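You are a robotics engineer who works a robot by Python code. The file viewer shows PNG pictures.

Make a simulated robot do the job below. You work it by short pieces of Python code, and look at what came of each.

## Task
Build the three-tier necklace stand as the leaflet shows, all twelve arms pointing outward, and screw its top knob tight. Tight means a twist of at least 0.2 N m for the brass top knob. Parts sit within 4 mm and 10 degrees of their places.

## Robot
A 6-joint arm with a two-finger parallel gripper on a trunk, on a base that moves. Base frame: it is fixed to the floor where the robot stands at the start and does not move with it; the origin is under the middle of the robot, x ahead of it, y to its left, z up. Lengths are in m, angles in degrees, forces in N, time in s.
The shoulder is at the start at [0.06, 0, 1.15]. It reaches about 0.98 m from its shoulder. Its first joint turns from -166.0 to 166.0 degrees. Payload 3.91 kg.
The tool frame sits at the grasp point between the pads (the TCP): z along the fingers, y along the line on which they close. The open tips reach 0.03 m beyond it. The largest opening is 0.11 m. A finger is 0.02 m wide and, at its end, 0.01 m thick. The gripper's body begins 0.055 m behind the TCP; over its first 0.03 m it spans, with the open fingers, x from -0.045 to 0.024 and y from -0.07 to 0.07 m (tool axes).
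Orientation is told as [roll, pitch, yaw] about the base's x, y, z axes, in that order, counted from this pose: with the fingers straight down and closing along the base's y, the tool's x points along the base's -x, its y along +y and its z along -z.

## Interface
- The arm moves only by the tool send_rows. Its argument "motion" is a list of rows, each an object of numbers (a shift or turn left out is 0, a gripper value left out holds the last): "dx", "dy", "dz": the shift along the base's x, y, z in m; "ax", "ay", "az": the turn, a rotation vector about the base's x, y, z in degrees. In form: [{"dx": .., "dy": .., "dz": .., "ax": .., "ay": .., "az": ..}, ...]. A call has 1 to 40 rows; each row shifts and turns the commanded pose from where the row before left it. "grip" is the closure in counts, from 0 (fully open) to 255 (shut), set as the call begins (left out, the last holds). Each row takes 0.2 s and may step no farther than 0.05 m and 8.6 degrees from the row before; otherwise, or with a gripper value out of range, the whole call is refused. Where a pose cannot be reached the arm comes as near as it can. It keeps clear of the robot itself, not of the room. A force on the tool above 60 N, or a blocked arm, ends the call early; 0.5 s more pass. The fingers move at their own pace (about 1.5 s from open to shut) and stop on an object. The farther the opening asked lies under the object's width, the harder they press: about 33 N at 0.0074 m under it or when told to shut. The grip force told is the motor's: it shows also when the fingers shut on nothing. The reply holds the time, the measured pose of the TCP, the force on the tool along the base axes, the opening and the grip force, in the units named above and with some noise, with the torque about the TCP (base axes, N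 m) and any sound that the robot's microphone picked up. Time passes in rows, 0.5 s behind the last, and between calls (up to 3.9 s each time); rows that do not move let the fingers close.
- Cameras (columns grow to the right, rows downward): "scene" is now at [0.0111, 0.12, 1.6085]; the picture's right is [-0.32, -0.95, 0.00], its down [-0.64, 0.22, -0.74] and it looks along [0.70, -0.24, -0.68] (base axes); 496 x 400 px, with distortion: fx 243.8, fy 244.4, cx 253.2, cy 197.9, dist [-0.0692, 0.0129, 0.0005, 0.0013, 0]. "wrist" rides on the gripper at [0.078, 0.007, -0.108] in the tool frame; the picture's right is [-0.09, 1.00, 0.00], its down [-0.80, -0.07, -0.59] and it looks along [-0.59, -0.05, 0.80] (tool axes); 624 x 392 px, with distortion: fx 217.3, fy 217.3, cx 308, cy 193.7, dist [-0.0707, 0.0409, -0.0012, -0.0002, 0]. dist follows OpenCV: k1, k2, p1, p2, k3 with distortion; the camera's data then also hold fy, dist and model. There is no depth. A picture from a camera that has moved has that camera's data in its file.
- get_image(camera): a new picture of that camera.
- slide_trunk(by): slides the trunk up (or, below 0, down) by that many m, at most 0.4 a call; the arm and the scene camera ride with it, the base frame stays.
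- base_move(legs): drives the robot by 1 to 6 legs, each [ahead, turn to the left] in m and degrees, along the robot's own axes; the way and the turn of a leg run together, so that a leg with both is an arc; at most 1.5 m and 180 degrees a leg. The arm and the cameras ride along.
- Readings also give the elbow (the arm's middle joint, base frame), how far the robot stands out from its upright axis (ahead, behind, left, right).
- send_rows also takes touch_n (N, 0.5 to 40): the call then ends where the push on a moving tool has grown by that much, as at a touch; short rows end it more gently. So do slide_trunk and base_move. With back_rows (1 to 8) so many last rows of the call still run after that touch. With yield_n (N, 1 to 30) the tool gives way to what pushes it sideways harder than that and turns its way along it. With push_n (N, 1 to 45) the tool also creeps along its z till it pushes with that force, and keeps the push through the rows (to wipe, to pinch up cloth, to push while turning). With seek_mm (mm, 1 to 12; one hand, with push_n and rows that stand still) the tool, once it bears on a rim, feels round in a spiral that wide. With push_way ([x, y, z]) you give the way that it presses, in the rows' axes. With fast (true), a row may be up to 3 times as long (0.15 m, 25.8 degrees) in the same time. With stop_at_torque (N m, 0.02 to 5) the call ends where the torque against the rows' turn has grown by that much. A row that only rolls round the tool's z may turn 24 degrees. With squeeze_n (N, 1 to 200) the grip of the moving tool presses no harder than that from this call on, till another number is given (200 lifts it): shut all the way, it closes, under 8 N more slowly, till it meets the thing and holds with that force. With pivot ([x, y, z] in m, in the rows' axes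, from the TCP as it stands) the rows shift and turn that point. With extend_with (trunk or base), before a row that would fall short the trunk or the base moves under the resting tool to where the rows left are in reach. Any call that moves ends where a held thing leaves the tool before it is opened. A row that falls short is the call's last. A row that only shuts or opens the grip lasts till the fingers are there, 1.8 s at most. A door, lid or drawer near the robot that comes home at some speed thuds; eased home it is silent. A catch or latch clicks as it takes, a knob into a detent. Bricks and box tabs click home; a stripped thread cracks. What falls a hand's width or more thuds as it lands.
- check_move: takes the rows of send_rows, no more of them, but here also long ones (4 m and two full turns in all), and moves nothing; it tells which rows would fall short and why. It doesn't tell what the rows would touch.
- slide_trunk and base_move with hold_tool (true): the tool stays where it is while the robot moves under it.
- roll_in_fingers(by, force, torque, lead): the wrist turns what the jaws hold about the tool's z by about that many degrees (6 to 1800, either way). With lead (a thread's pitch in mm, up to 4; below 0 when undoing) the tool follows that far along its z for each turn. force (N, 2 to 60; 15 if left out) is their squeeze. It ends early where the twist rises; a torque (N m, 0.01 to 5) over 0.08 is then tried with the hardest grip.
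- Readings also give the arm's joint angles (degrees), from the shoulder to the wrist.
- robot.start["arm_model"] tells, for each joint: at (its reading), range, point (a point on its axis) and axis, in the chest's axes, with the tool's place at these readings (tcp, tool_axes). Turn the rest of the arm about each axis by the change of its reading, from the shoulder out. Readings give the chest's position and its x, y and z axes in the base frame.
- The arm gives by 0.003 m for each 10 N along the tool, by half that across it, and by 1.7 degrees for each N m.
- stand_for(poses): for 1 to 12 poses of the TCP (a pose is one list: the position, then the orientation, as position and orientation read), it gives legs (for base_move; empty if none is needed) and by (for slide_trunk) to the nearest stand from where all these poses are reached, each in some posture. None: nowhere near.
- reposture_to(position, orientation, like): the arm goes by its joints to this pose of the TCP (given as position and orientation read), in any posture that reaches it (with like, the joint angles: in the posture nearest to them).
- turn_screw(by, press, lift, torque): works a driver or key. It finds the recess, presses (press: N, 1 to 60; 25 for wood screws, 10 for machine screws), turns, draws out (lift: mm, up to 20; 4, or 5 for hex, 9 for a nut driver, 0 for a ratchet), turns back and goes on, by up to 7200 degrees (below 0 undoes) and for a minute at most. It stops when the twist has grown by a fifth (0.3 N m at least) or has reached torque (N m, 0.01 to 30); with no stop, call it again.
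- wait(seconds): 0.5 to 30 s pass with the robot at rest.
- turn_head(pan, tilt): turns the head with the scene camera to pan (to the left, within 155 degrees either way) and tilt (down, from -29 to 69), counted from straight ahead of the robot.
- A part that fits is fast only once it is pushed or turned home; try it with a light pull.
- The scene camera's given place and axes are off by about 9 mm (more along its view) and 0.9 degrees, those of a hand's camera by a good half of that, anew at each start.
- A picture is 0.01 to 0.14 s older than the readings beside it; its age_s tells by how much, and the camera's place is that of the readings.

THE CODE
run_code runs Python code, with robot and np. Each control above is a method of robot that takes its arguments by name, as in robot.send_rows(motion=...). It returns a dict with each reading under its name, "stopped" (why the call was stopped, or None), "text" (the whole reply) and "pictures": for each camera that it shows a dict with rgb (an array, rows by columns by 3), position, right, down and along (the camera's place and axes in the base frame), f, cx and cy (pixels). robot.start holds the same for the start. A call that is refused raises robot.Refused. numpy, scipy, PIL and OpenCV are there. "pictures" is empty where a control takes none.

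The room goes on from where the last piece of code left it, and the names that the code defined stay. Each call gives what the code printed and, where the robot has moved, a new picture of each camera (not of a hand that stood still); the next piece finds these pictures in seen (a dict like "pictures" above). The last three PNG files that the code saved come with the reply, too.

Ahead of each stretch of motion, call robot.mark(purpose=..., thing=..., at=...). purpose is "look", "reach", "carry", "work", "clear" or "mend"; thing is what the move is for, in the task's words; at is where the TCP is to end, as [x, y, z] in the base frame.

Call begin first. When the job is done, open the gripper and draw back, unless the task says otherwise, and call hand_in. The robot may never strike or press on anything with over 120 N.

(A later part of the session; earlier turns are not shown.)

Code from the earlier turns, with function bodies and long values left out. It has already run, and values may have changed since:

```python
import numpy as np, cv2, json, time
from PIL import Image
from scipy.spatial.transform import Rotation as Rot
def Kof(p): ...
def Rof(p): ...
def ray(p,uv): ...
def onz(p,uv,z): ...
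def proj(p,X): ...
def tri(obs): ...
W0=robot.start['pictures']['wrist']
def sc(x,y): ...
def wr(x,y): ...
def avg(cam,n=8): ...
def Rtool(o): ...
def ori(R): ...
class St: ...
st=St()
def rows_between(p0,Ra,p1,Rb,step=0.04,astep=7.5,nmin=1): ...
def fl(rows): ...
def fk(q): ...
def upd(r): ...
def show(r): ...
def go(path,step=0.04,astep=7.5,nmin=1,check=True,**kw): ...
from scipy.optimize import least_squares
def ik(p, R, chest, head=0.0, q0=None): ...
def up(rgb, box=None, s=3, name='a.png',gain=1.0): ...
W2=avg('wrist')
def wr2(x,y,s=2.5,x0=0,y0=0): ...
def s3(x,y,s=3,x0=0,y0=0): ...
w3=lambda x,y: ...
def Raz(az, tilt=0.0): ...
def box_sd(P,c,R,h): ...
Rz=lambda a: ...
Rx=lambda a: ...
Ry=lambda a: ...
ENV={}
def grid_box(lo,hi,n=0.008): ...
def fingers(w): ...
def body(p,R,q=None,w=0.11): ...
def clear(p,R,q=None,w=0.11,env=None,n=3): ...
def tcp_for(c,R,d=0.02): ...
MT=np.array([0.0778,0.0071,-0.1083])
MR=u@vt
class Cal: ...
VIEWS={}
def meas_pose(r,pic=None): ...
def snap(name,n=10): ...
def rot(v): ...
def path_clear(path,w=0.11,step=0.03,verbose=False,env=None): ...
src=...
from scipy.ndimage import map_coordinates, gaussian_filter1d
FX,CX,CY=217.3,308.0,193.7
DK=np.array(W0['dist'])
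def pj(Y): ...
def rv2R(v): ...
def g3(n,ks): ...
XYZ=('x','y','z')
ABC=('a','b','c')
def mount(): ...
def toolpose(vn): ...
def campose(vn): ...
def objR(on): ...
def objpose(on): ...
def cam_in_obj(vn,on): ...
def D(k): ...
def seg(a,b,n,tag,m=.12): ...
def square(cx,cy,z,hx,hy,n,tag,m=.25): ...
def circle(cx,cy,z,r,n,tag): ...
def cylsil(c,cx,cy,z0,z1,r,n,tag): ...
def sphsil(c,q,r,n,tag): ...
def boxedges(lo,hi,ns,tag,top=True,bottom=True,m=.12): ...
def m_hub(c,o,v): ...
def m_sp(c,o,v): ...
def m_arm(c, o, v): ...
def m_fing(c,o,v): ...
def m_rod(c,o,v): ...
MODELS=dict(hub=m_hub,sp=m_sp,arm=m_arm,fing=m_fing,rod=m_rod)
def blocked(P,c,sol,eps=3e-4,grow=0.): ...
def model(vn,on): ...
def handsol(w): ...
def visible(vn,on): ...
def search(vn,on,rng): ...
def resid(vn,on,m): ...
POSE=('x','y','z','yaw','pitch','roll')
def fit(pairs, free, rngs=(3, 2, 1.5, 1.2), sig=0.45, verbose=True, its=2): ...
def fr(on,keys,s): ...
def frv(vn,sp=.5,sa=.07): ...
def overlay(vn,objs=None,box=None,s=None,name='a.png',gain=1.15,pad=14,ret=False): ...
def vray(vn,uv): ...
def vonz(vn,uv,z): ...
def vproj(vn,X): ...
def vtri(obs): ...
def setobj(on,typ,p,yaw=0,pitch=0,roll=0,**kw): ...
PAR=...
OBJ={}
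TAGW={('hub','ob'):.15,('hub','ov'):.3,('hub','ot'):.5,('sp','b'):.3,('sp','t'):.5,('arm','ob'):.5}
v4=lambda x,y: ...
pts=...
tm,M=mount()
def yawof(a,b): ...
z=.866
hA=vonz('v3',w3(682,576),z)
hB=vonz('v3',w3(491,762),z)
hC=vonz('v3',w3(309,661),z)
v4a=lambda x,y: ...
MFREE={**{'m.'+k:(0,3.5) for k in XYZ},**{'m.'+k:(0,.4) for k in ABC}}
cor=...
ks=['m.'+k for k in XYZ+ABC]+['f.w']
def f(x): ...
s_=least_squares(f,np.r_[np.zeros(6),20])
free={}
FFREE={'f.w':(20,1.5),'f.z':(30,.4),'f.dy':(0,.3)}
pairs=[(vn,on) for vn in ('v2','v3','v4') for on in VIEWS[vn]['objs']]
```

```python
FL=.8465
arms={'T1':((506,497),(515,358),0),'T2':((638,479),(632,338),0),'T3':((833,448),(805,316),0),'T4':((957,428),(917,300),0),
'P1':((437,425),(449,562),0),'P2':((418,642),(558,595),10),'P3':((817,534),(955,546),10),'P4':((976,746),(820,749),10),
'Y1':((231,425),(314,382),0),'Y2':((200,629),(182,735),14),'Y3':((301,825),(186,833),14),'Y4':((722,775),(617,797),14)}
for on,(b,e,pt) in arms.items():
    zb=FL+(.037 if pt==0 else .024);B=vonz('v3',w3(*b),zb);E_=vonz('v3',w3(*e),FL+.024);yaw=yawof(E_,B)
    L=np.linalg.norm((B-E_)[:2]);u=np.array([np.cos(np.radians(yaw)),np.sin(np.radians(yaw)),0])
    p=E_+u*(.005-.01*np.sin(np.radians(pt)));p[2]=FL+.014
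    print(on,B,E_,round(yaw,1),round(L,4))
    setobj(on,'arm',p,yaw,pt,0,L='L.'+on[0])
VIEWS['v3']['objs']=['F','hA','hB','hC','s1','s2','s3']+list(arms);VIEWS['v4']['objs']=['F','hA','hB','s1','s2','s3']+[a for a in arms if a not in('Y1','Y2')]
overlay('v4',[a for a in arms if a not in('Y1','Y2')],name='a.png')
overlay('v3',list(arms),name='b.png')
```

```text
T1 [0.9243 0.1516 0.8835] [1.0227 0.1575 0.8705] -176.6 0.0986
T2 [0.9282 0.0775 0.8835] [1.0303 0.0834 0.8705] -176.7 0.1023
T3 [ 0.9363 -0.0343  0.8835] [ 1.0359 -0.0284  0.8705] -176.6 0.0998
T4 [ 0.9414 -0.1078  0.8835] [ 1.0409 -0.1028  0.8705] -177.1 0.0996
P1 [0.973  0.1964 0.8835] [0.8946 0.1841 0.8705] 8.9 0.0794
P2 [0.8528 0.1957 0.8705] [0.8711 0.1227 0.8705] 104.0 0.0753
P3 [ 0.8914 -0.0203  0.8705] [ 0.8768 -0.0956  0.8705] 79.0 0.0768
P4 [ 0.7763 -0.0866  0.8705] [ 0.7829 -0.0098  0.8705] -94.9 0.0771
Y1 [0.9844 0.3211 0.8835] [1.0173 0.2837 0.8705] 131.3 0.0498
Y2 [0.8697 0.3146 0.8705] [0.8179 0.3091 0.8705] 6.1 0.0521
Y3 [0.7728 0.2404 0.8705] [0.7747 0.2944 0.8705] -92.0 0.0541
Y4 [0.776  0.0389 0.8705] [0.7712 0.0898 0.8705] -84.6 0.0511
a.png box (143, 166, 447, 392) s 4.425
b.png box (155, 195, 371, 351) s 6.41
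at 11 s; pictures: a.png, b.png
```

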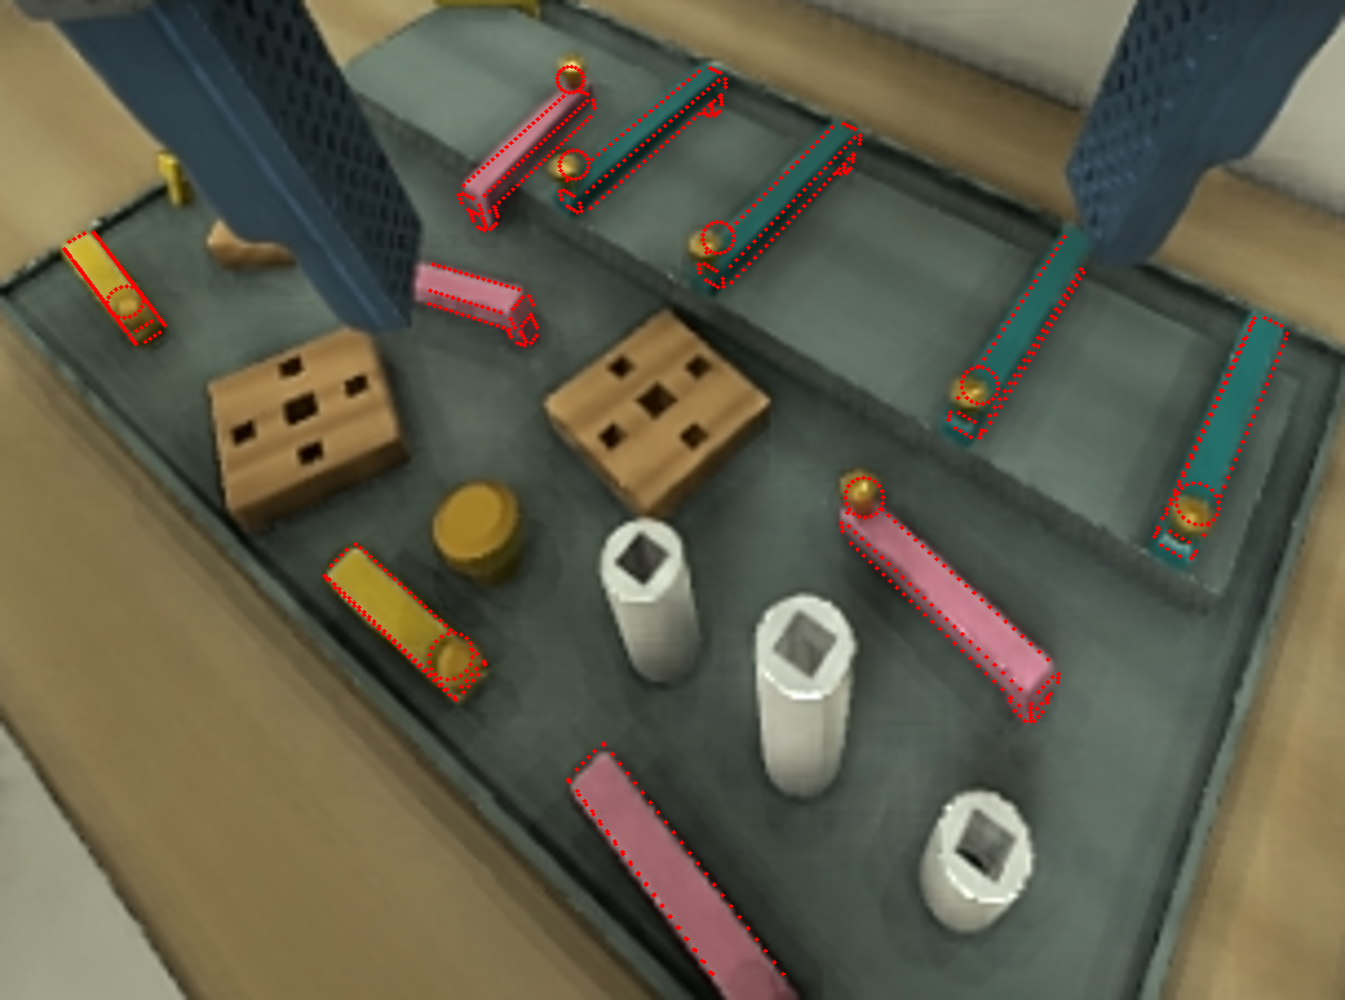

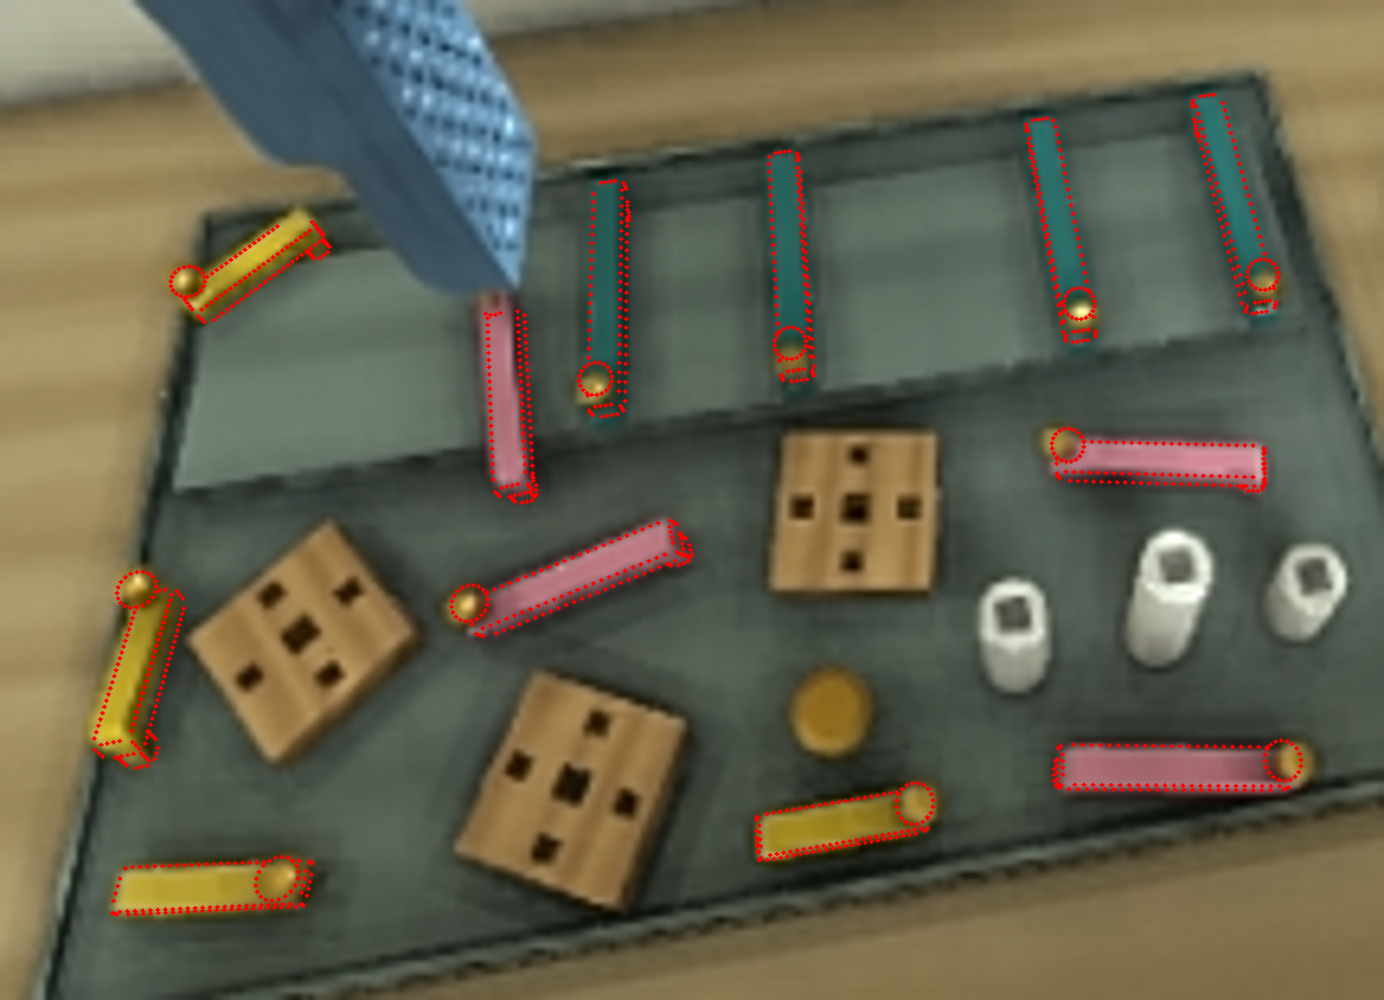

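```python
PAR['L.T']=105;PAR['L.P']=80;PAR['L.Y']=55
free={}
for on in arms: free.update(fr(on,'x y z yaw',3));free.update(fr(on,'pitch',2))
pairs=[(vn,on) for vn in ('v3','v4') for on in VIEWS[vn]['objs'] if on in arms]
fit(pairs,free,rngs=(2.5,2),verbose=False)
free.update(fr('L','T P Y',3));free.update(fr('arm','w h e p pl bi bz br',1.5))
fit(pairs,free,rngs=(2,1.5,1.2,1.2),verbose=2)
INTRAY=['hA','hB','hC','s1','s2','s3']+list(arms)
def part_boxes(on):
    p,R=objpose(on);sol=MODELS[OBJ[on]['type']](np.array([1.,1,1]),OBJ[on],None)[1];o={}
    for i,s in enumerate(sol):
        if s[0]=='box': lo,hi=np.array(s[1]),np.array(s[2])
        elif s[0]=='cyl': lo,hi=np.array([s[1]-s[5],s[2]-s[5],s[3]]),np.array([s[1]+s[5],s[2]+s[5],s[4]])
        else: lo,hi=np.array(s[1])-s[2],np.array(s[1])+s[2]
        o[on+'_%d'%i]=(p+R@((lo+hi)/2),R,(hi-lo)/2)
    return o
ENV['knob']=(np.array([.806,.065,.861]),np.eye(3),np.array([.014,.014,.015]))
ENV['floor']=(np.array([.9,.09,FL-.05]),Rz(3.7),np.array([.5,1,.05]))
ENV['ridge']=(np.array([.967,.10,FL+.007]),Rz(3.7),np.array([.052,.232,.007]))
ONSTAND=[]
def envfor(excl=()):
    e=dict(ENV)
    for on in INTRAY+ONSTAND:
        if on not in excl: e.update(part_boxes(on))
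    for k in excl: e.pop(k,None)
    return e
def gripn(w): return int(round(255*(1-w/0.11)))
Rg=Raz(94.5,44);c=objpose('s1')[0];c[2]=.897;pg=tcp_for(c,Rg,.018)
pre=pg-Rg[:,2]*.05+np.array([0,0,.015])
path=[(pre+np.array([0,0,.04]),Raz(88,38)),(pre,Rg)]
print(pg,pre);path_clear(path,w=.11,env=envfor());path_clear(path+[(pg,Rg)],w=.05,env=envfor(['s1']))
overlay('v4',[a for a in arms if a not in('Y1','Y2')],name='a.png')
```

```text
T1 x=1017.12(0.55) y=157.79(0.44) z=863.48(0.64) yaw=-176.04(0.36) pitch=0.17(0.51)
  T2 x=1021.99(0.62) y=82.35(0.35) z=866.50(0.72) yaw=-176.85(0.28) pitch=1.34(0.54)
  T3 x=1027.65(0.72) y=-28.25(0.23) z=867.11(1.00) yaw=-176.59(0.20) pitch=1.21(0.68)
  T4 x=1032.63(0.81) y=-101.01(0.16) z=867.50(0.95) yaw=-176.44(0.16) pitch=0.81(0.54)
  P1 x=902.41(0.32) y=184.48(0.37) z=863.46(0.56) yaw=12.44(0.43) pitch=0.35(0.66)
  P2 x=870.48(0.32) y=126.83(0.47) z=861.08(0.77) yaw=104.22(0.43) pitch=12.42(0.83)
  P3 x=876.65(0.40) y=-90.73(0.21) z=864.34(1.01) yaw=76.93(0.33) pitch=14.09(0.72)
  P4 x=781.48(0.13) y=-15.08(0.27) z=861.13(1.06) yaw=-94.62(0.21) pitch=10.39(1.37)
  Y1 x=1014.56(1.30) y=288.10(1.27) z=861.48(2.20) yaw=133.12(1.24) pitch=-2.47(1.14)
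  Y2 x=823.73(0.61) y=313.16(1.41) z=857.62(2.34) yaw=7.99(0.78) pitch=17.14(1.25)
  Y3 x=773.74(0.12) y=290.74(0.54) z=860.85(0.68) yaw=-91.58(0.24) pitch=14.04(0.76)
  Y4 x=770.95(0.13) y=84.38(0.43) z=862.75(0.79) yaw=-84.55(0.25) pitch=12.33(1.03)
  L T=104.97(0.60) P=79.85(0.37) Y=53.93(0.35)
  arm w=12.04(0.06) h=9.44(0.23) e=5.47(0.23) p=7.50(0.22) pl=13.25(0.53) bi=5.48(0.20) bz=13.85(0.27) br=4.90(0.06)
[ 0.8269 -0.062   0.9099] [ 0.8296 -0.0966  0.9609]
clear [(0.0461, ('fing', 's1_0'), (0.83, -0.097, 0.961)), (0.0553, ('fing', 'P4_2'), (0.83, -0.097, 0.961)), (0.0598, ('fing', 'P3_0'), (0.83, -0.097, 0.961)), (0.06, ('fing', 'T4_2'), (0.83, -0.097, 0.961))] 
 qmin [   9.   28.    0.   95.   21.   36. -148.] qmax [ 25.  52.   0. 111.  42.  65. -75.]
clear [(0.0179, ('fing', 'P4_0'), (0.827, -0.062, 0.91)), (0.0256, ('fing', 'P3_0'), (0.827, -0.062, 0.91)), (0.0262, ('fing', 'P4_2'), (0.827, -0.062, 0.91)), (0.0276, ('fing', 's3_0'), (0.827, -0.062, 0.91))] 
 qmin [   9.   28.    0.   95.   21.   36. -152.] qmax [ 25.  57.   0. 111.  46.  65. -75.]
a.png box (142, 163, 446, 392) s 4.367
at 11 s; pictures: a.png
```

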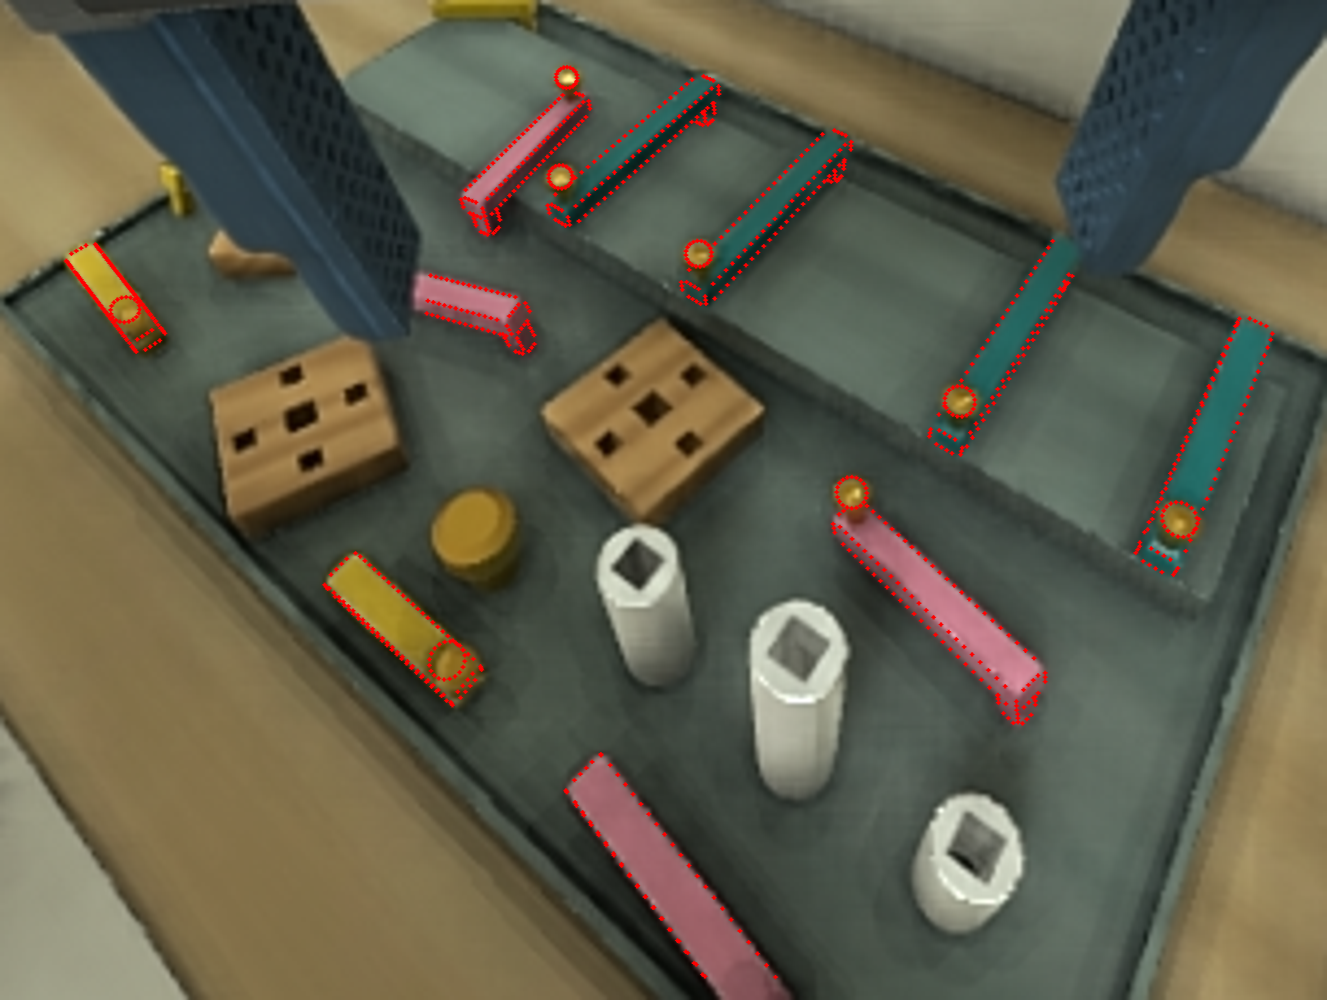

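```python
def plan(path,v=0.04,w=7.5,blend=0.03,ease=True):
    # dense polyline with rounded corners -> poses of the rows
    P=[st.p.copy()];Rs=[st.R.copy()]
    for p,R in path: P.append(np.array(p,float));Rs.append(Rs[-1] if R is None else R)
    rvs=[Rot.from_matrix(Rs[i+1]@Rs[i].T).as_rotvec() for i in range(len(P)-1)]
    def at(s):
        i=min(int(s),len(P)-2);t=s-i;return P[i]+(P[i+1]-P[i])*t,Rot.from_rotvec(rvs[i]*t).as_matrix()@Rs[i]
    Ls=[np.linalg.norm(P[i+1]-P[i]) for i in range(len(P)-1)]
    bl=[0]+[min(blend if np.isscalar(blend) else blend[i-1],Ls[i-1]*.5,Ls[i]*.5) for i in range(1,len(P)-1)]+[0]
    ss=np.linspace(0,len(P)-1,200*(len(P)-1)+1);dense=[]
    for s in ss:
        p,R=at(s);k=int(round(s))
        if 0<k<len(P)-1 and bl[k]>1e-6:
            d=(s-k)*(Ls[k] if s>k else Ls[k-1])
            if abs(d)<bl[k]:
                a=P[k]-(P[k]-P[k-1])/Ls[k-1]*bl[k];b=P[k]+(P[k+1]-P[k])/Ls[k]*bl[k];t=(d/bl[k]+1)/2
                p=(1-t)**2*a+2*t*(1-t)*P[k]+t*t*b
        dense.append((p,R))
    c=[0]
    for j in range(1,len(ss)):
        i=min(int(ss[j-1]+1e-9),len(P)-2);c.append(c[-1]+max(np.linalg.norm(dense[j][0]-dense[j-1][0])/v,np.degrees(np.linalg.norm(rvs[i]))/200/w,1e-9))
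    c=np.array(c);T=c[-1]
    if ease and T>1.5:
        n=int(np.ceil(T+1.2));wt=np.ones(n);wt[0]=.5;wt[-1]=.35
        if n>3: wt[-2]=.8
        while T/wt.sum()>1.02: wt=np.r_[wt[:1],1,wt[1:]]
    else: wt=np.ones(max(1,int(np.ceil(T-1e-6))))
    tt=np.cumsum(wt)/wt.sum()*T;out=[]
    for t in tt:
        s=np.interp(t,c,ss);j=min(int(s*200+1e-9),len(ss)-2);f=s*200-j
        out.append((dense[j][0]*(1-f)+dense[j+1][0]*f,at(s)[1]))
    out[-1]=(P[-1],Rs[-1]);return out
def torows(poses):
    p,R=st.p,st.R;rows=[]
    for p1,R1 in poses:
        d=p1-p;rv=Rot.from_matrix(R1@R.T).as_rotvec(degrees=True);rows.append(dict(dx=d[0],dy=d[1],dz=d[2],ax=rv[0],ay=rv[1],az=rv[2]));p,R=p1,R1
    return fl(rows)
HELD=[None]
def held_pts():
    if HELD[0] is None: return None
    on=HELD[0];H=OBJ[on]['hand'];G=[]
    for k,(c,R,h) in part_boxes(on).items(): G.append((grid_box(-h,h,.005)@R.T+c)@H.T)
    return np.vstack(G)
def poses_clear(poses,w,env,n=4):
    q=np.array(st.last['joint angles']);worst={};qs=[];HP=held_pts();prev=(st.p,st.R)
    for p1,R1 in poses:
        rv=Rot.from_matrix(R1@prev[1].T).as_rotvec()
        for t in (.5,1):
            pp=prev[0]+(p1-prev[0])*t;RR=Rot.from_rotvec(rv*t).as_matrix()@prev[1]
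            q,e,o=clear(pp,RR,q,w,env,n=8);qs.append(q)
            if e>1e-3: print('IK fail',pp,e)
            if HP is not None:
                X=HP@RR.T+pp;o=o+[(round(float(box_sd(X,*b).min()),4),'held',k) for k,b in env.items()]
            for d,k,nm in o:
                if d<worst.get((k,nm),(9,))[0]: worst[(k,nm)]=(d,pp.round(3))
        prev=(p1,R1)
    qs=np.array(qs);ws=sorted((v[0],k,tuple(v[1].tolist())) for k,v in worst.items())
    print('clear',ws[:n],'\n  rows',len(poses),'qmin',qs.min(0).round(0),'qmax',qs.max(0).round(0),'max dq/row',(2*np.abs(np.diff(qs,axis=0)).max(0)).round(0) if len(qs)>1 else '')
    return ws[0][0],qs
def flow(path,v=.04,w=7.5,blend=.03,settle=0,open_=None,excl=(),minclear=.004,dry=False,ease=True,wchk=None,**kw):
    poses=plan(path,v,w,blend,ease)
    if minclear is not None:
        c,qs=poses_clear(poses,wchk or open_ or st.last['opening'],envfor(excl))
        if dry: return
        assert c>=minclear,'clearance'
    rows=torows(poses)+[dict(dx=0.)]*settle
    t=robot.check_move(motion=rows)['text']
    if 'would fall short' in t: raise Exception(t)
    if open_ is not None: kw['grip']=gripn(open_)
    r=robot.send_rows(motion=rows,**kw);upd(r);show(r)
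    if r['stopped'] is None: st.p,st.R=poses[-1]
    else:
        ps,Rs=meas_pose(r);st.p=.6*ps[0]+.4*ps[1];st.R=Rot.from_matrix(np.array(Rs)).mean().as_matrix()
    return r
robot.mark(purpose='reach',thing='long spacer',at=pg.tolist())
r=flow(path,open_=.05,settle=2)
v=snap('v5',16);v['objs']=['F','hA','hB','hC','s1','s2','s3']+list(arms)
overlay('v5',name='a.png',box=(130,150,500,392))
up(rot(v),(130,150,500,392),4.1,'b.png',1.15)
```

```text
clear [(0.02, ('fing', 's1_0'), (0.83, -0.097, 0.961)), (0.045, ('fing', 's3_0'), (0.83, -0.097, 0.961)), (0.0565, ('fing', 'P4_2'), (0.83, -0.097, 0.961)), (0.0591, ('fing', 'P3_0'), (0.83, -0.097, 0.961))] 
  rows 10 qmin [   7.   28.    0.   95.   15.   36. -148.] qmax [ 25.  52.   0. 111.  42.  65. -65.] max dq/row [ 3.  5.  0.  4.  8.  5. 15.]
t 13.9 stopped None | p [0.8301, -0.0975, 0.9608] o [-0.1, -43.9, 94.9] | F [0.3, 0.0, -0.2] T [0.05, -0.01, 0.0] | open 0.0504 0.0 | q [24.6, 52.4, 0.0, 94.7, 41.8, 65.2, -148.6]
    ['mean force: [0.02, 0.48, 0.12]', "joints allow a turn about the tool's z of: [320.0, -20.0]"]
v5 dev from cmd mm [array([ 0.5, -0.9, -0.1]), array([-0.3,  0. , -0.5]), array([1.1, 0.4, 0.4])] deg [array([-0.09, -0.08,  0.33]), array([-0.03, -0.03,  0.29]), array([-0.17, -0.13,  0.33])]
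a.png box (130, 150, 500, 392) s 4.054
at 14 s; pictures: scene, wrist, a.png, b.png
```

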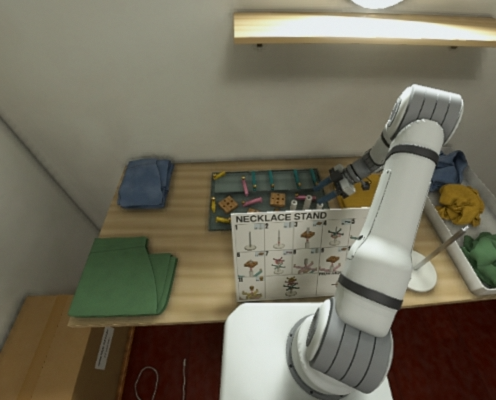

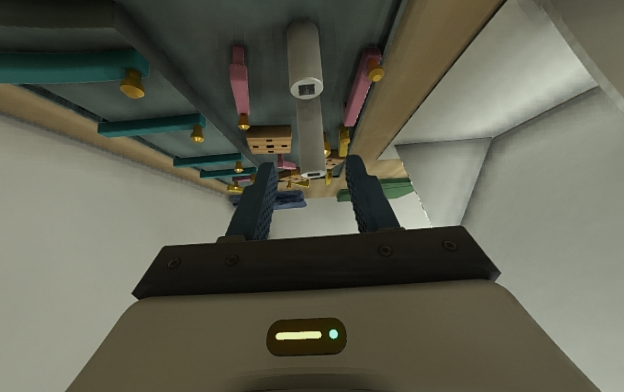

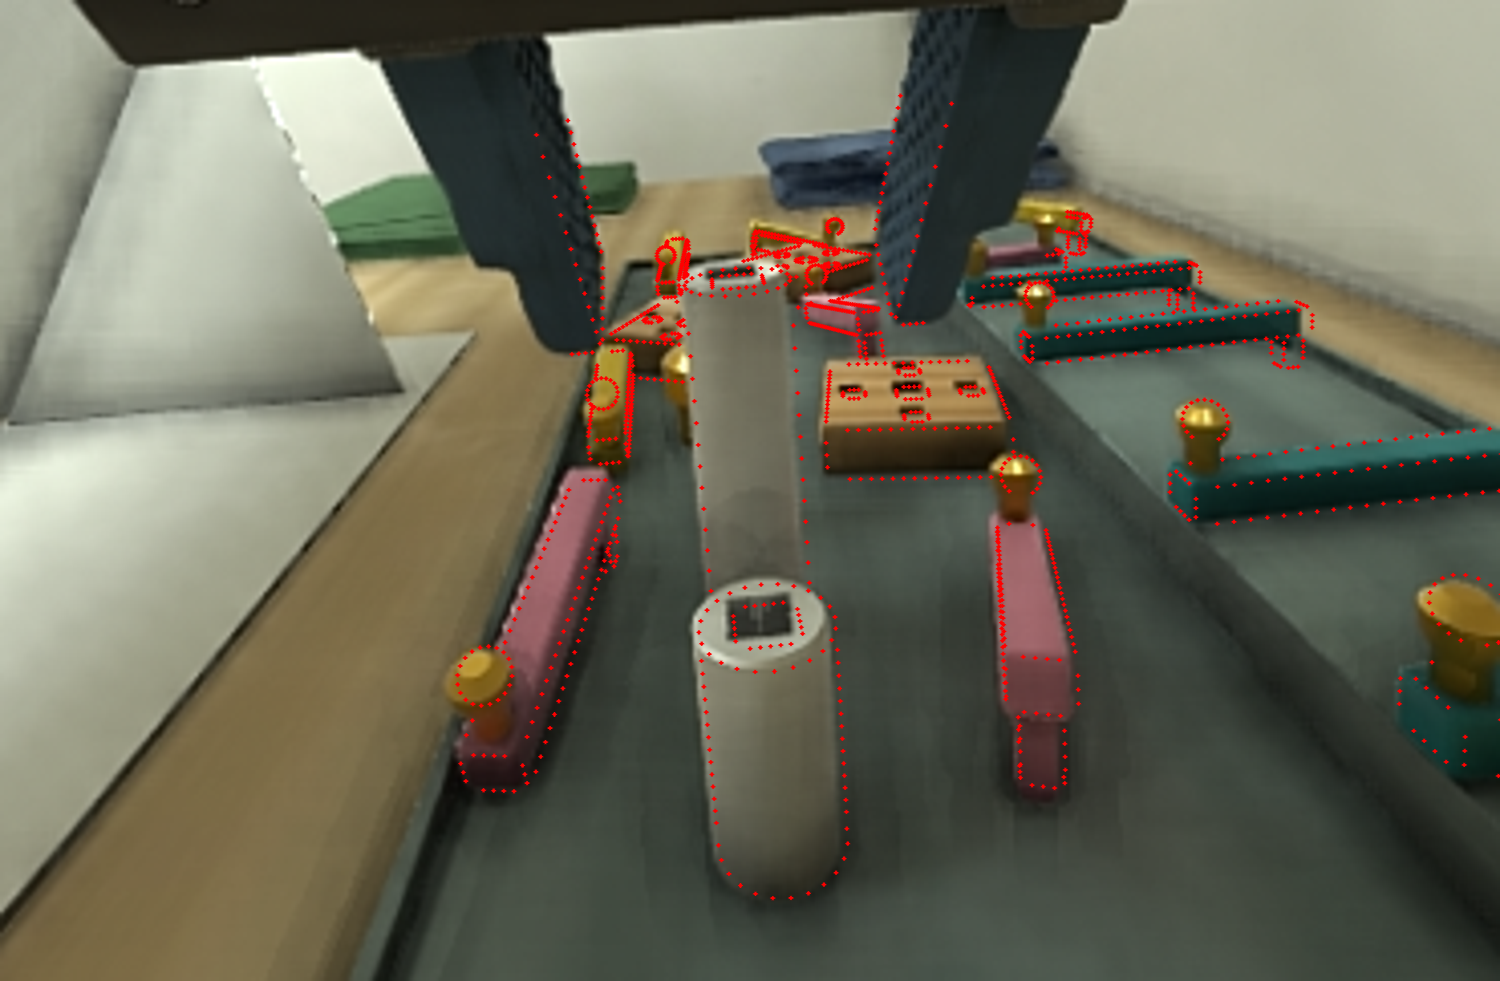

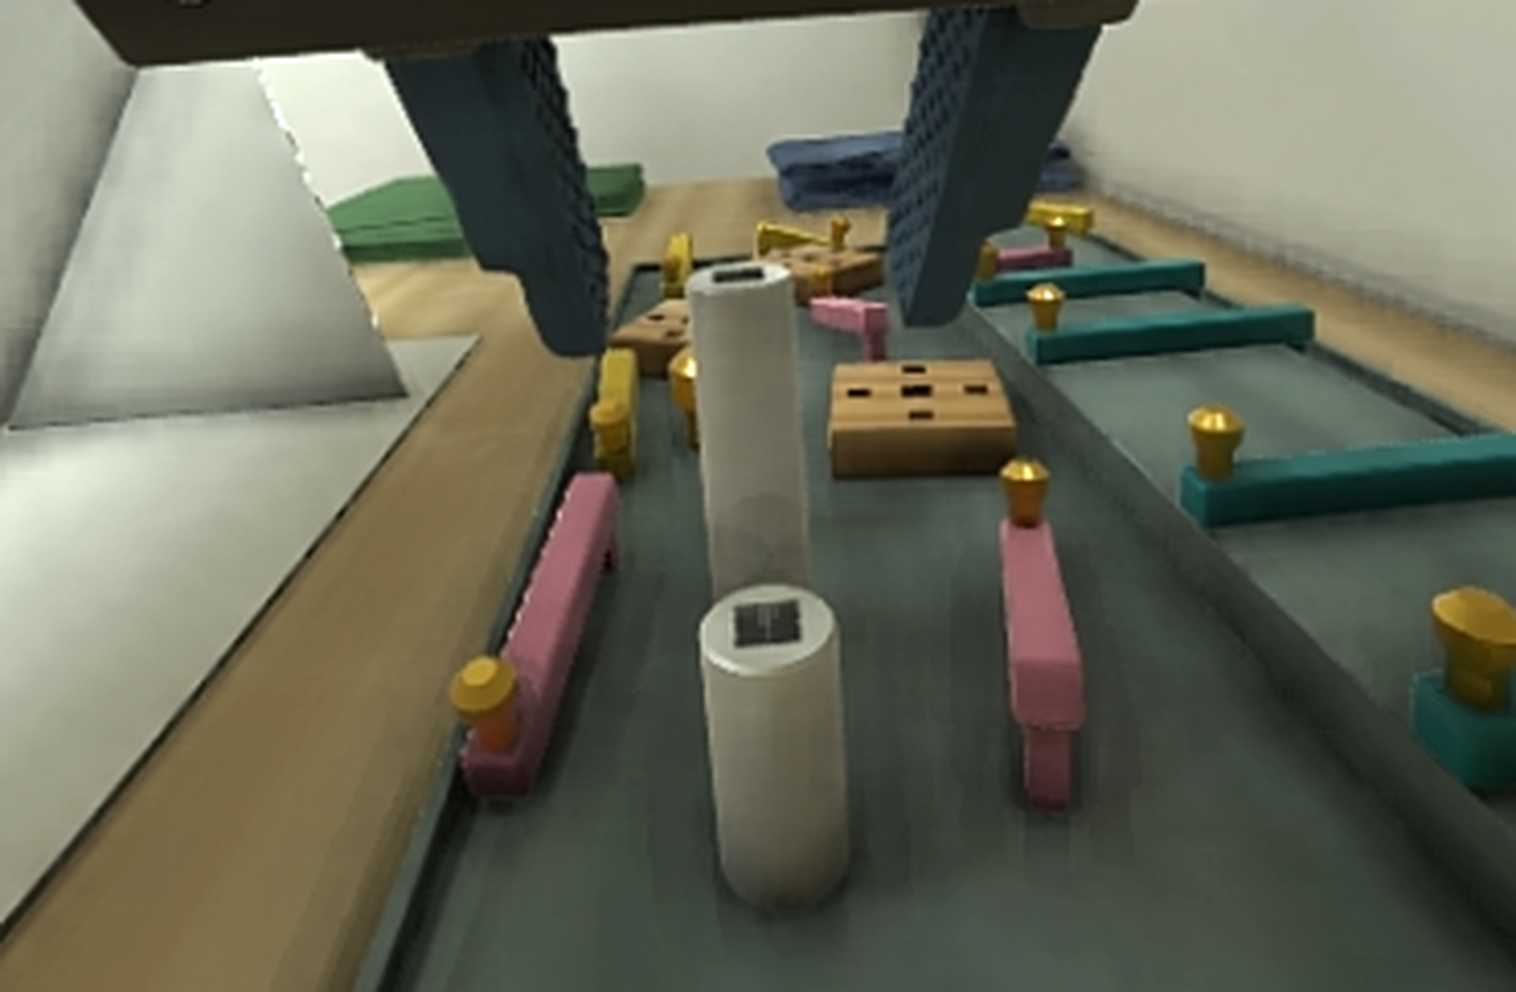

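```python
TAGW[('arm','ball')]=.15
VIEWS['v5']['objs']=['F','hA','s1','s2','s3','P2','P3','P4','T2','T3','T4']
fit([('v5',on) for on in VIEWS['v5']['objs']],frv('v5',1,.2),rngs=(3,2),verbose=2)
DIMS={}
def allfree(objs,views,dims=True,mountf=True):
    free={}
    for on in objs:
        if OBJ[on]['type']=='fing': continue
        free.update(fr(on,'x y z yaw',3))
        if OBJ[on]['type']=='arm': free.update(fr(on,'pitch',2))
    if dims:
        free.update(fr('hub','W r s c H',2));free.update(fr('sp','D c',2));free.update(fr('L','s1 s2 s3 T P Y',3));free.update(fr('arm','w h e p pl bi bz br',1.5))
    if mountf: free.update(MFREE);free.update(FFREE)
    for vn in views: free.update(frv(vn))
    return free
vs=['v2','v3','v4','v5']
pairs=[(vn,on) for vn in vs for on in VIEWS[vn]['objs']]
t0=time.time();fit(pairs,allfree(INTRAY,vs),rngs=(2,1.5,1.2));print(time.time()-t0)
overlay('v5',name='a.png',box=(210,200,500,392))
```

```text
v5 x=0.60(0.07) y=0.80(0.11) z=-0.91(0.09) a=-0.44(0.03) b=-0.41(0.03) c=-0.09(0.03)
  hA x=876.37(0.35) y=56.31(0.39) z=863.82(0.50) yaw=-5.52(0.25)
  hB x=792.11(0.38) y=153.99(0.48) z=863.35(0.66) yaw=-21.27(0.29)
  hC x=849.10(0.71) y=256.29(1.07) z=862.45(2.03) yaw=41.94(0.48)
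  s1 x=824.97(0.32) y=-49.66(0.33) z=935.41(0.43) yaw=4.40(1.57)
  s2 x=821.55(0.34) y=2.22(0.35) z=910.31(0.58) yaw=4.75(1.95)
  s3 x=828.40(0.34) y=-101.40(0.36) z=890.47(0.46) yaw=4.61(1.45)
  T1 x=1016.37(0.68) y=157.84(0.65) z=863.19(0.81) yaw=-175.18(0.36) pitch=-1.13(0.48)
  T2 x=1020.77(0.60) y=82.58(0.54) z=865.35(0.60) yaw=-176.50(0.27) pitch=0.37(0.26)
  T3 x=1028.01(0.57) y=-28.23(0.49) z=865.65(0.55) yaw=-176.51(0.22) pitch=0.58(0.23)
  T4 x=1033.01(0.62) y=-101.52(0.49) z=865.11(0.56) yaw=-176.42(0.18) pitch=0.21(0.27)
  P1 x=901.97(0.52) y=184.73(0.61) z=863.46(0.78) yaw=11.65(0.44) pitch=-0.38(0.68)
  P2 x=869.15(0.39) y=125.88(0.55) z=862.56(0.61) yaw=104.17(0.31) pitch=11.85(0.33)
  P3 x=876.06(0.37) y=-91.17(0.41) z=863.80(0.51) yaw=77.42(0.13) pitch=13.39(0.34)
  P4 x=780.27(0.33) y=-15.20(0.42) z=862.94(0.54) yaw=-94.48(0.16) pitch=12.17(0.35)
  Y1 x=1013.36(1.39) y=288.01(1.37) z=861.61(2.23) yaw=132.93(1.33) pitch=-2.64(1.34)
  Y2 x=823.21(0.77) y=313.86(1.49) z=856.94(2.41) yaw=7.61(0.86) pitch=17.96(1.28)
  Y3 x=772.86(0.49) y=290.51(0.85) z=861.81(0.99) yaw=-91.69(0.27) pitch=14.05(1.02)
  Y4 x=769.99(0.36) y=84.93(0.64) z=862.51(1.08) yaw=-84.77(0.27) pitch=10.82(1.33)
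  hub W=57.62(0.16) r=19.91(0.08) s=7.70(0.11) c=10.69(0.18) H=17.13(0.43)
  sp D=22.33(0.08) c=10.70(0.09)
  L s1=87.07(1.43) s2=62.94(1.35) s3=43.08(0.84) T=105.20(0.37) P=79.33(0.32) Y=54.19(0.37)
  arm w=11.92(0.05) h=10.16(0.11) e=5.40(0.19) p=7.41(0.14) pl=14.00(0.30) bi=5.03(0.23) bz=13.52(0.29) br=4.77(0.12)
  m x=3.31(0.19) y=-1.00(0.18) z=0.31(0.45) a=-0.16(0.05) b=-0.25(0.06) c=0.52(0.06)
  f w=19.44(0.09) z=29.91(0.37) dy=0.56(0.09)
  v2 x=0.28(0.45) y=0.05(0.42) z=0.30(0.45) a=-0.01(0.06) b=-0.05(0.05) c=0.01(0.06)
  v3 x=0.11(0.38) y=0.03(0.38) z=-0.15(0.41) a=0.02(0.05) b=-0.02(0.05) c=0.02(0.04)
  v4 x=-0.32(0.30) y=0.05(0.31) z=0.22(0.31) a=0.04(0.05) b=0.08(0.05) c=-0.02(0.04)
  v5 x=0.31(0.32) y=-0.09(0.38) z=-0.47(0.35) a=-0.03(0.06) b=-0.01(0.06) c=-0.02(0.05)
  stat {'v2:F': (78, 0.19), 'v2:hA': (151, 0.26), 'v2:s1': (71, 0.25), 'v2:s2': (69, 0.23), 'v2:s3': (58, 0.28), 'v3:F': (78, 0.15), 'v3:hA': (155, 0.29), 'v3:hB': (147, 0.15), 'v3:hC': (156, 0.17), 'v3:s1': (84, 0.15), 'v3:s2': (85, 0.24), 'v3:s3': (84, 0.21), 'v3:T1': (112, 0.55), 'v3:T2': (113, 0.44), 'v3:T3': (95, 0.43), 'v3:T4': (110, 0.45), 'v3:P1': (85, 0.33), 'v3:P2': (106, 0.32), 'v3:P3': (114, 0.38), 'v3:P4': (115, 0.39), 'v3:Y1': (108, 0.23), 'v3:Y2': (122, 0.27), 'v3:Y3': (112, 0.39), 'v3:Y4': (105, 0.44), 'v4:F': (62, 0.2), 'v4:hA': (151, 0.12), 'v4:hB': (142, 0.24), 'v4:s1': (85, 0.23), 'v4:s2': (84, 0.17), 'v4:s3': (84, 0.15), 'v4:T1': (114, 0.22), 'v4:T2': (108, 0.3), 'v4:T3': (97, 0.42), 'v4:T4': (107, 0.35), 'v4:P1': (116, 0.23), 'v4:P2': (71, 0.21), 'v4:P3': (123, 0.34), 'v4:P4': (62, 0.26), 'v4:Y3': (137, 0.22), 'v4:Y4': (107, 0.38), 'v5:F': (65, 0.28), 'v5:hA': (139, 0.24), 'v5:s1': (65, 0.37), 'v5:s3': (78, 0.35), 'v5:P2': (113, 0.41), 'v5:P3': (118, 0.31), 'v5:P4': (108,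 0.48), 'v5:T2': (102, 0.42), 'v5:T3': (93, 0.5), 'v5:T4': (59, 0.49)}
17.907832384109497
a.png box (210, 200, 500, 392) s 5.172
at 14 s; pictures: a.png
```

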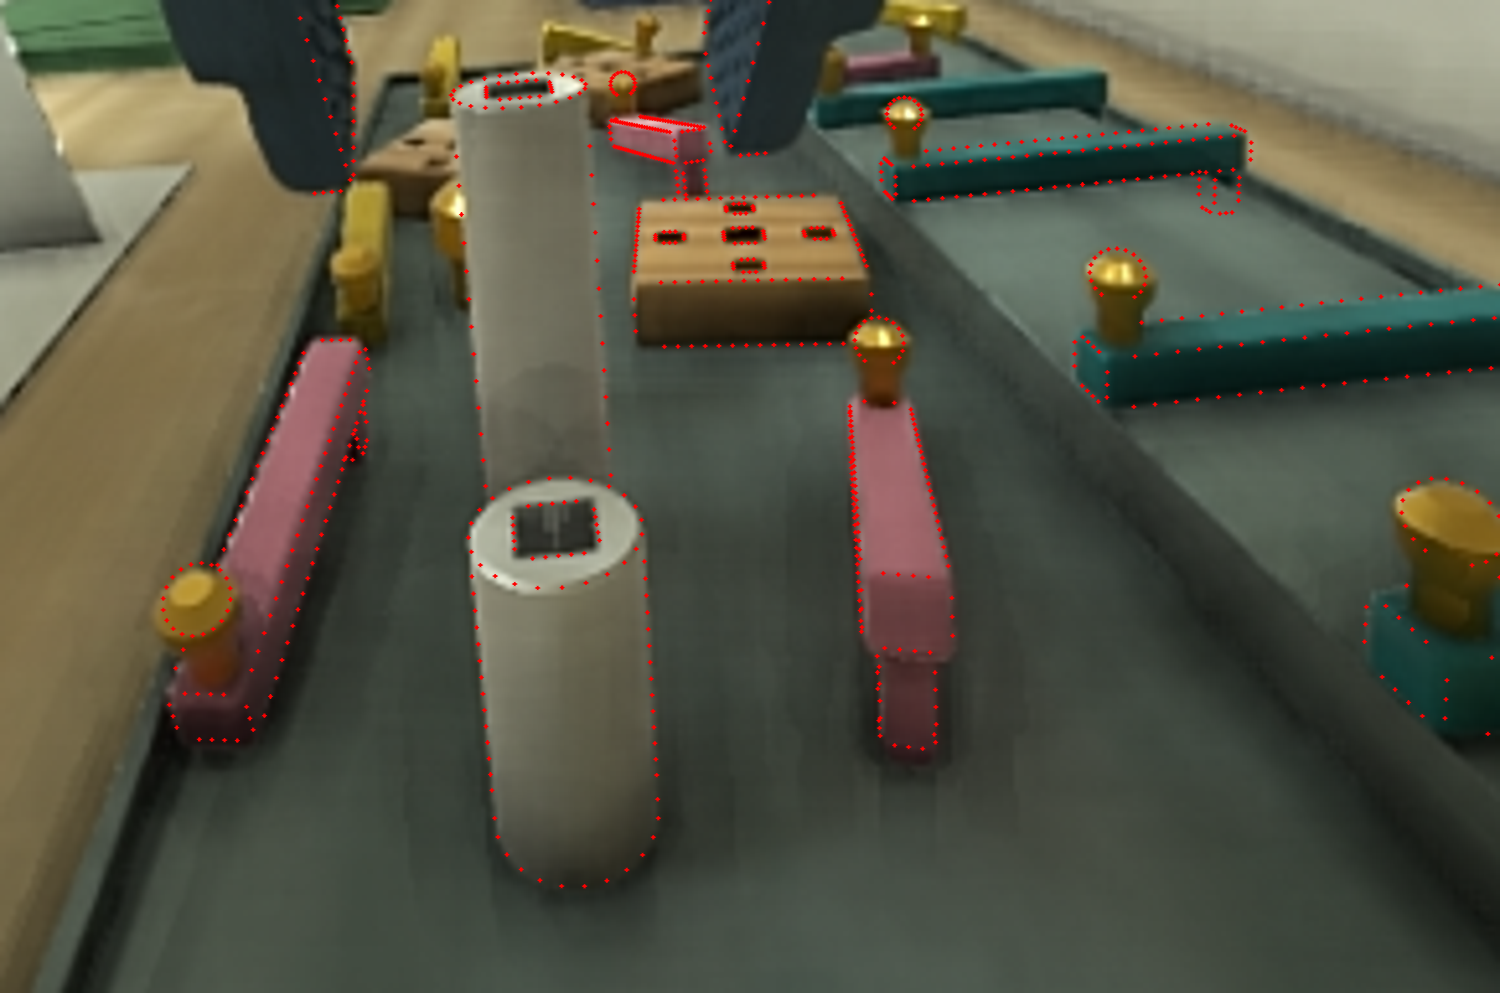

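```python
FL=.8472;ENV['floor']=(np.array([.9,.09,FL-.05]),Rz(3.7),np.array([.5,1,.05]));ENV['ridge']=(np.array([.967,.10,FL+.009]),Rz(3.7),np.array([.052,.232,.009]))
def setoff(vn):
    p,R=toolpose(vn);v=VIEWS[vn];st.dp=p-v['cmd_p'];st.dR=R@v['cmd_R'].T
    print('offset mm',(st.dp*1e3).round(2),'deg',Rot.from_matrix(st.dR).as_rotvec(degrees=True).round(2))
def cmd(p,R): return np.array(p)-st.dp,st.dR.T@R
def grip(w=None,n=1,**kw):
    r=robot.send_rows(motion=[dict(dx=0.)]*n,grip=255 if w is None else gripn(w),**kw);upd(r);show(r);return r
setoff('v5')
Rg=Raz(94.4,44);c=objpose('s1')[0];c[2]=.897;pg=tcp_for(c,Rg,.018)
r=flow([cmd(pg,Rg)],v=.025,excl=['s1'])
r=grip()
v=snap('v6',12);v['objs']=['hA','s1','s2','s3','P2','P3','P4','T2','T3']
overlay('v6',name='a.png',box=(130,150,500,392))
```

```text
offset mm [ 0.77 -0.36 -0.52] deg [-0.12 -0.09  0.29]
clear [(0.0166, ('fing', 'P4_0'), (0.825, -0.062, 0.91)), (0.0261, ('fing', 'P3_0'), (0.825, -0.062, 0.91)), (0.0273, ('fing', 'P4_2'), (0.825, -0.062, 0.91)), (0.028, ('fing', 's3_0'), (0.825, -0.062, 0.91))] 
  rows 4 qmin [  22.   53.    0.   95.   42.   60. -152.] qmax [  24.   57.    0.   97.   47.   65. -149.] max dq/row [1. 2. 0. 1. 2. 2. 1.]
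t 15.1 stopped None | p [0.8256, -0.0615, 0.9101] o [-0.2, -44.4, 94.3] | F [0.0, 0.0, -0.4] T [0.01, 0.0, 0.0] | open 0.0504 0.0 | q [21.7, 56.8, 0.0, 96.6, 46.8, 59.8, -152.4]
    ["joints allow a turn about the tool's z of: [320.0, -20.0]"]
t 16.0 stopped None | p [0.826, -0.0615, 0.9103] o [-0.1, -44.4, 94.3] | F [0.3, 0.4, -0.6] T [0.0, -0.01, 0.0] | open 0.0209 33.0 | q [21.7, 56.8, 0.0, 96.5, 46.8, 59.8, -152.3]
    ['mean force: [0.17, 0.12, -0.12]', "joints allow a turn about the tool's z of: [320.0, -20.0]"]
v6 dev from cmd mm [array([ 0.8,  0.3, -0.2]), array([ 1.4, -0.6,  0.7]), array([2.1, 0.3, 0. ])] deg [array([ 0.28, -0.13,  0.12]), array([ 0.23, -0.24,  0.03]), array([ 0.16, -0.27,  0.15])]
a.png box (130, 150, 500, 392) s 4.054
at 16 s; pictures: scene, wrist, a.png
```

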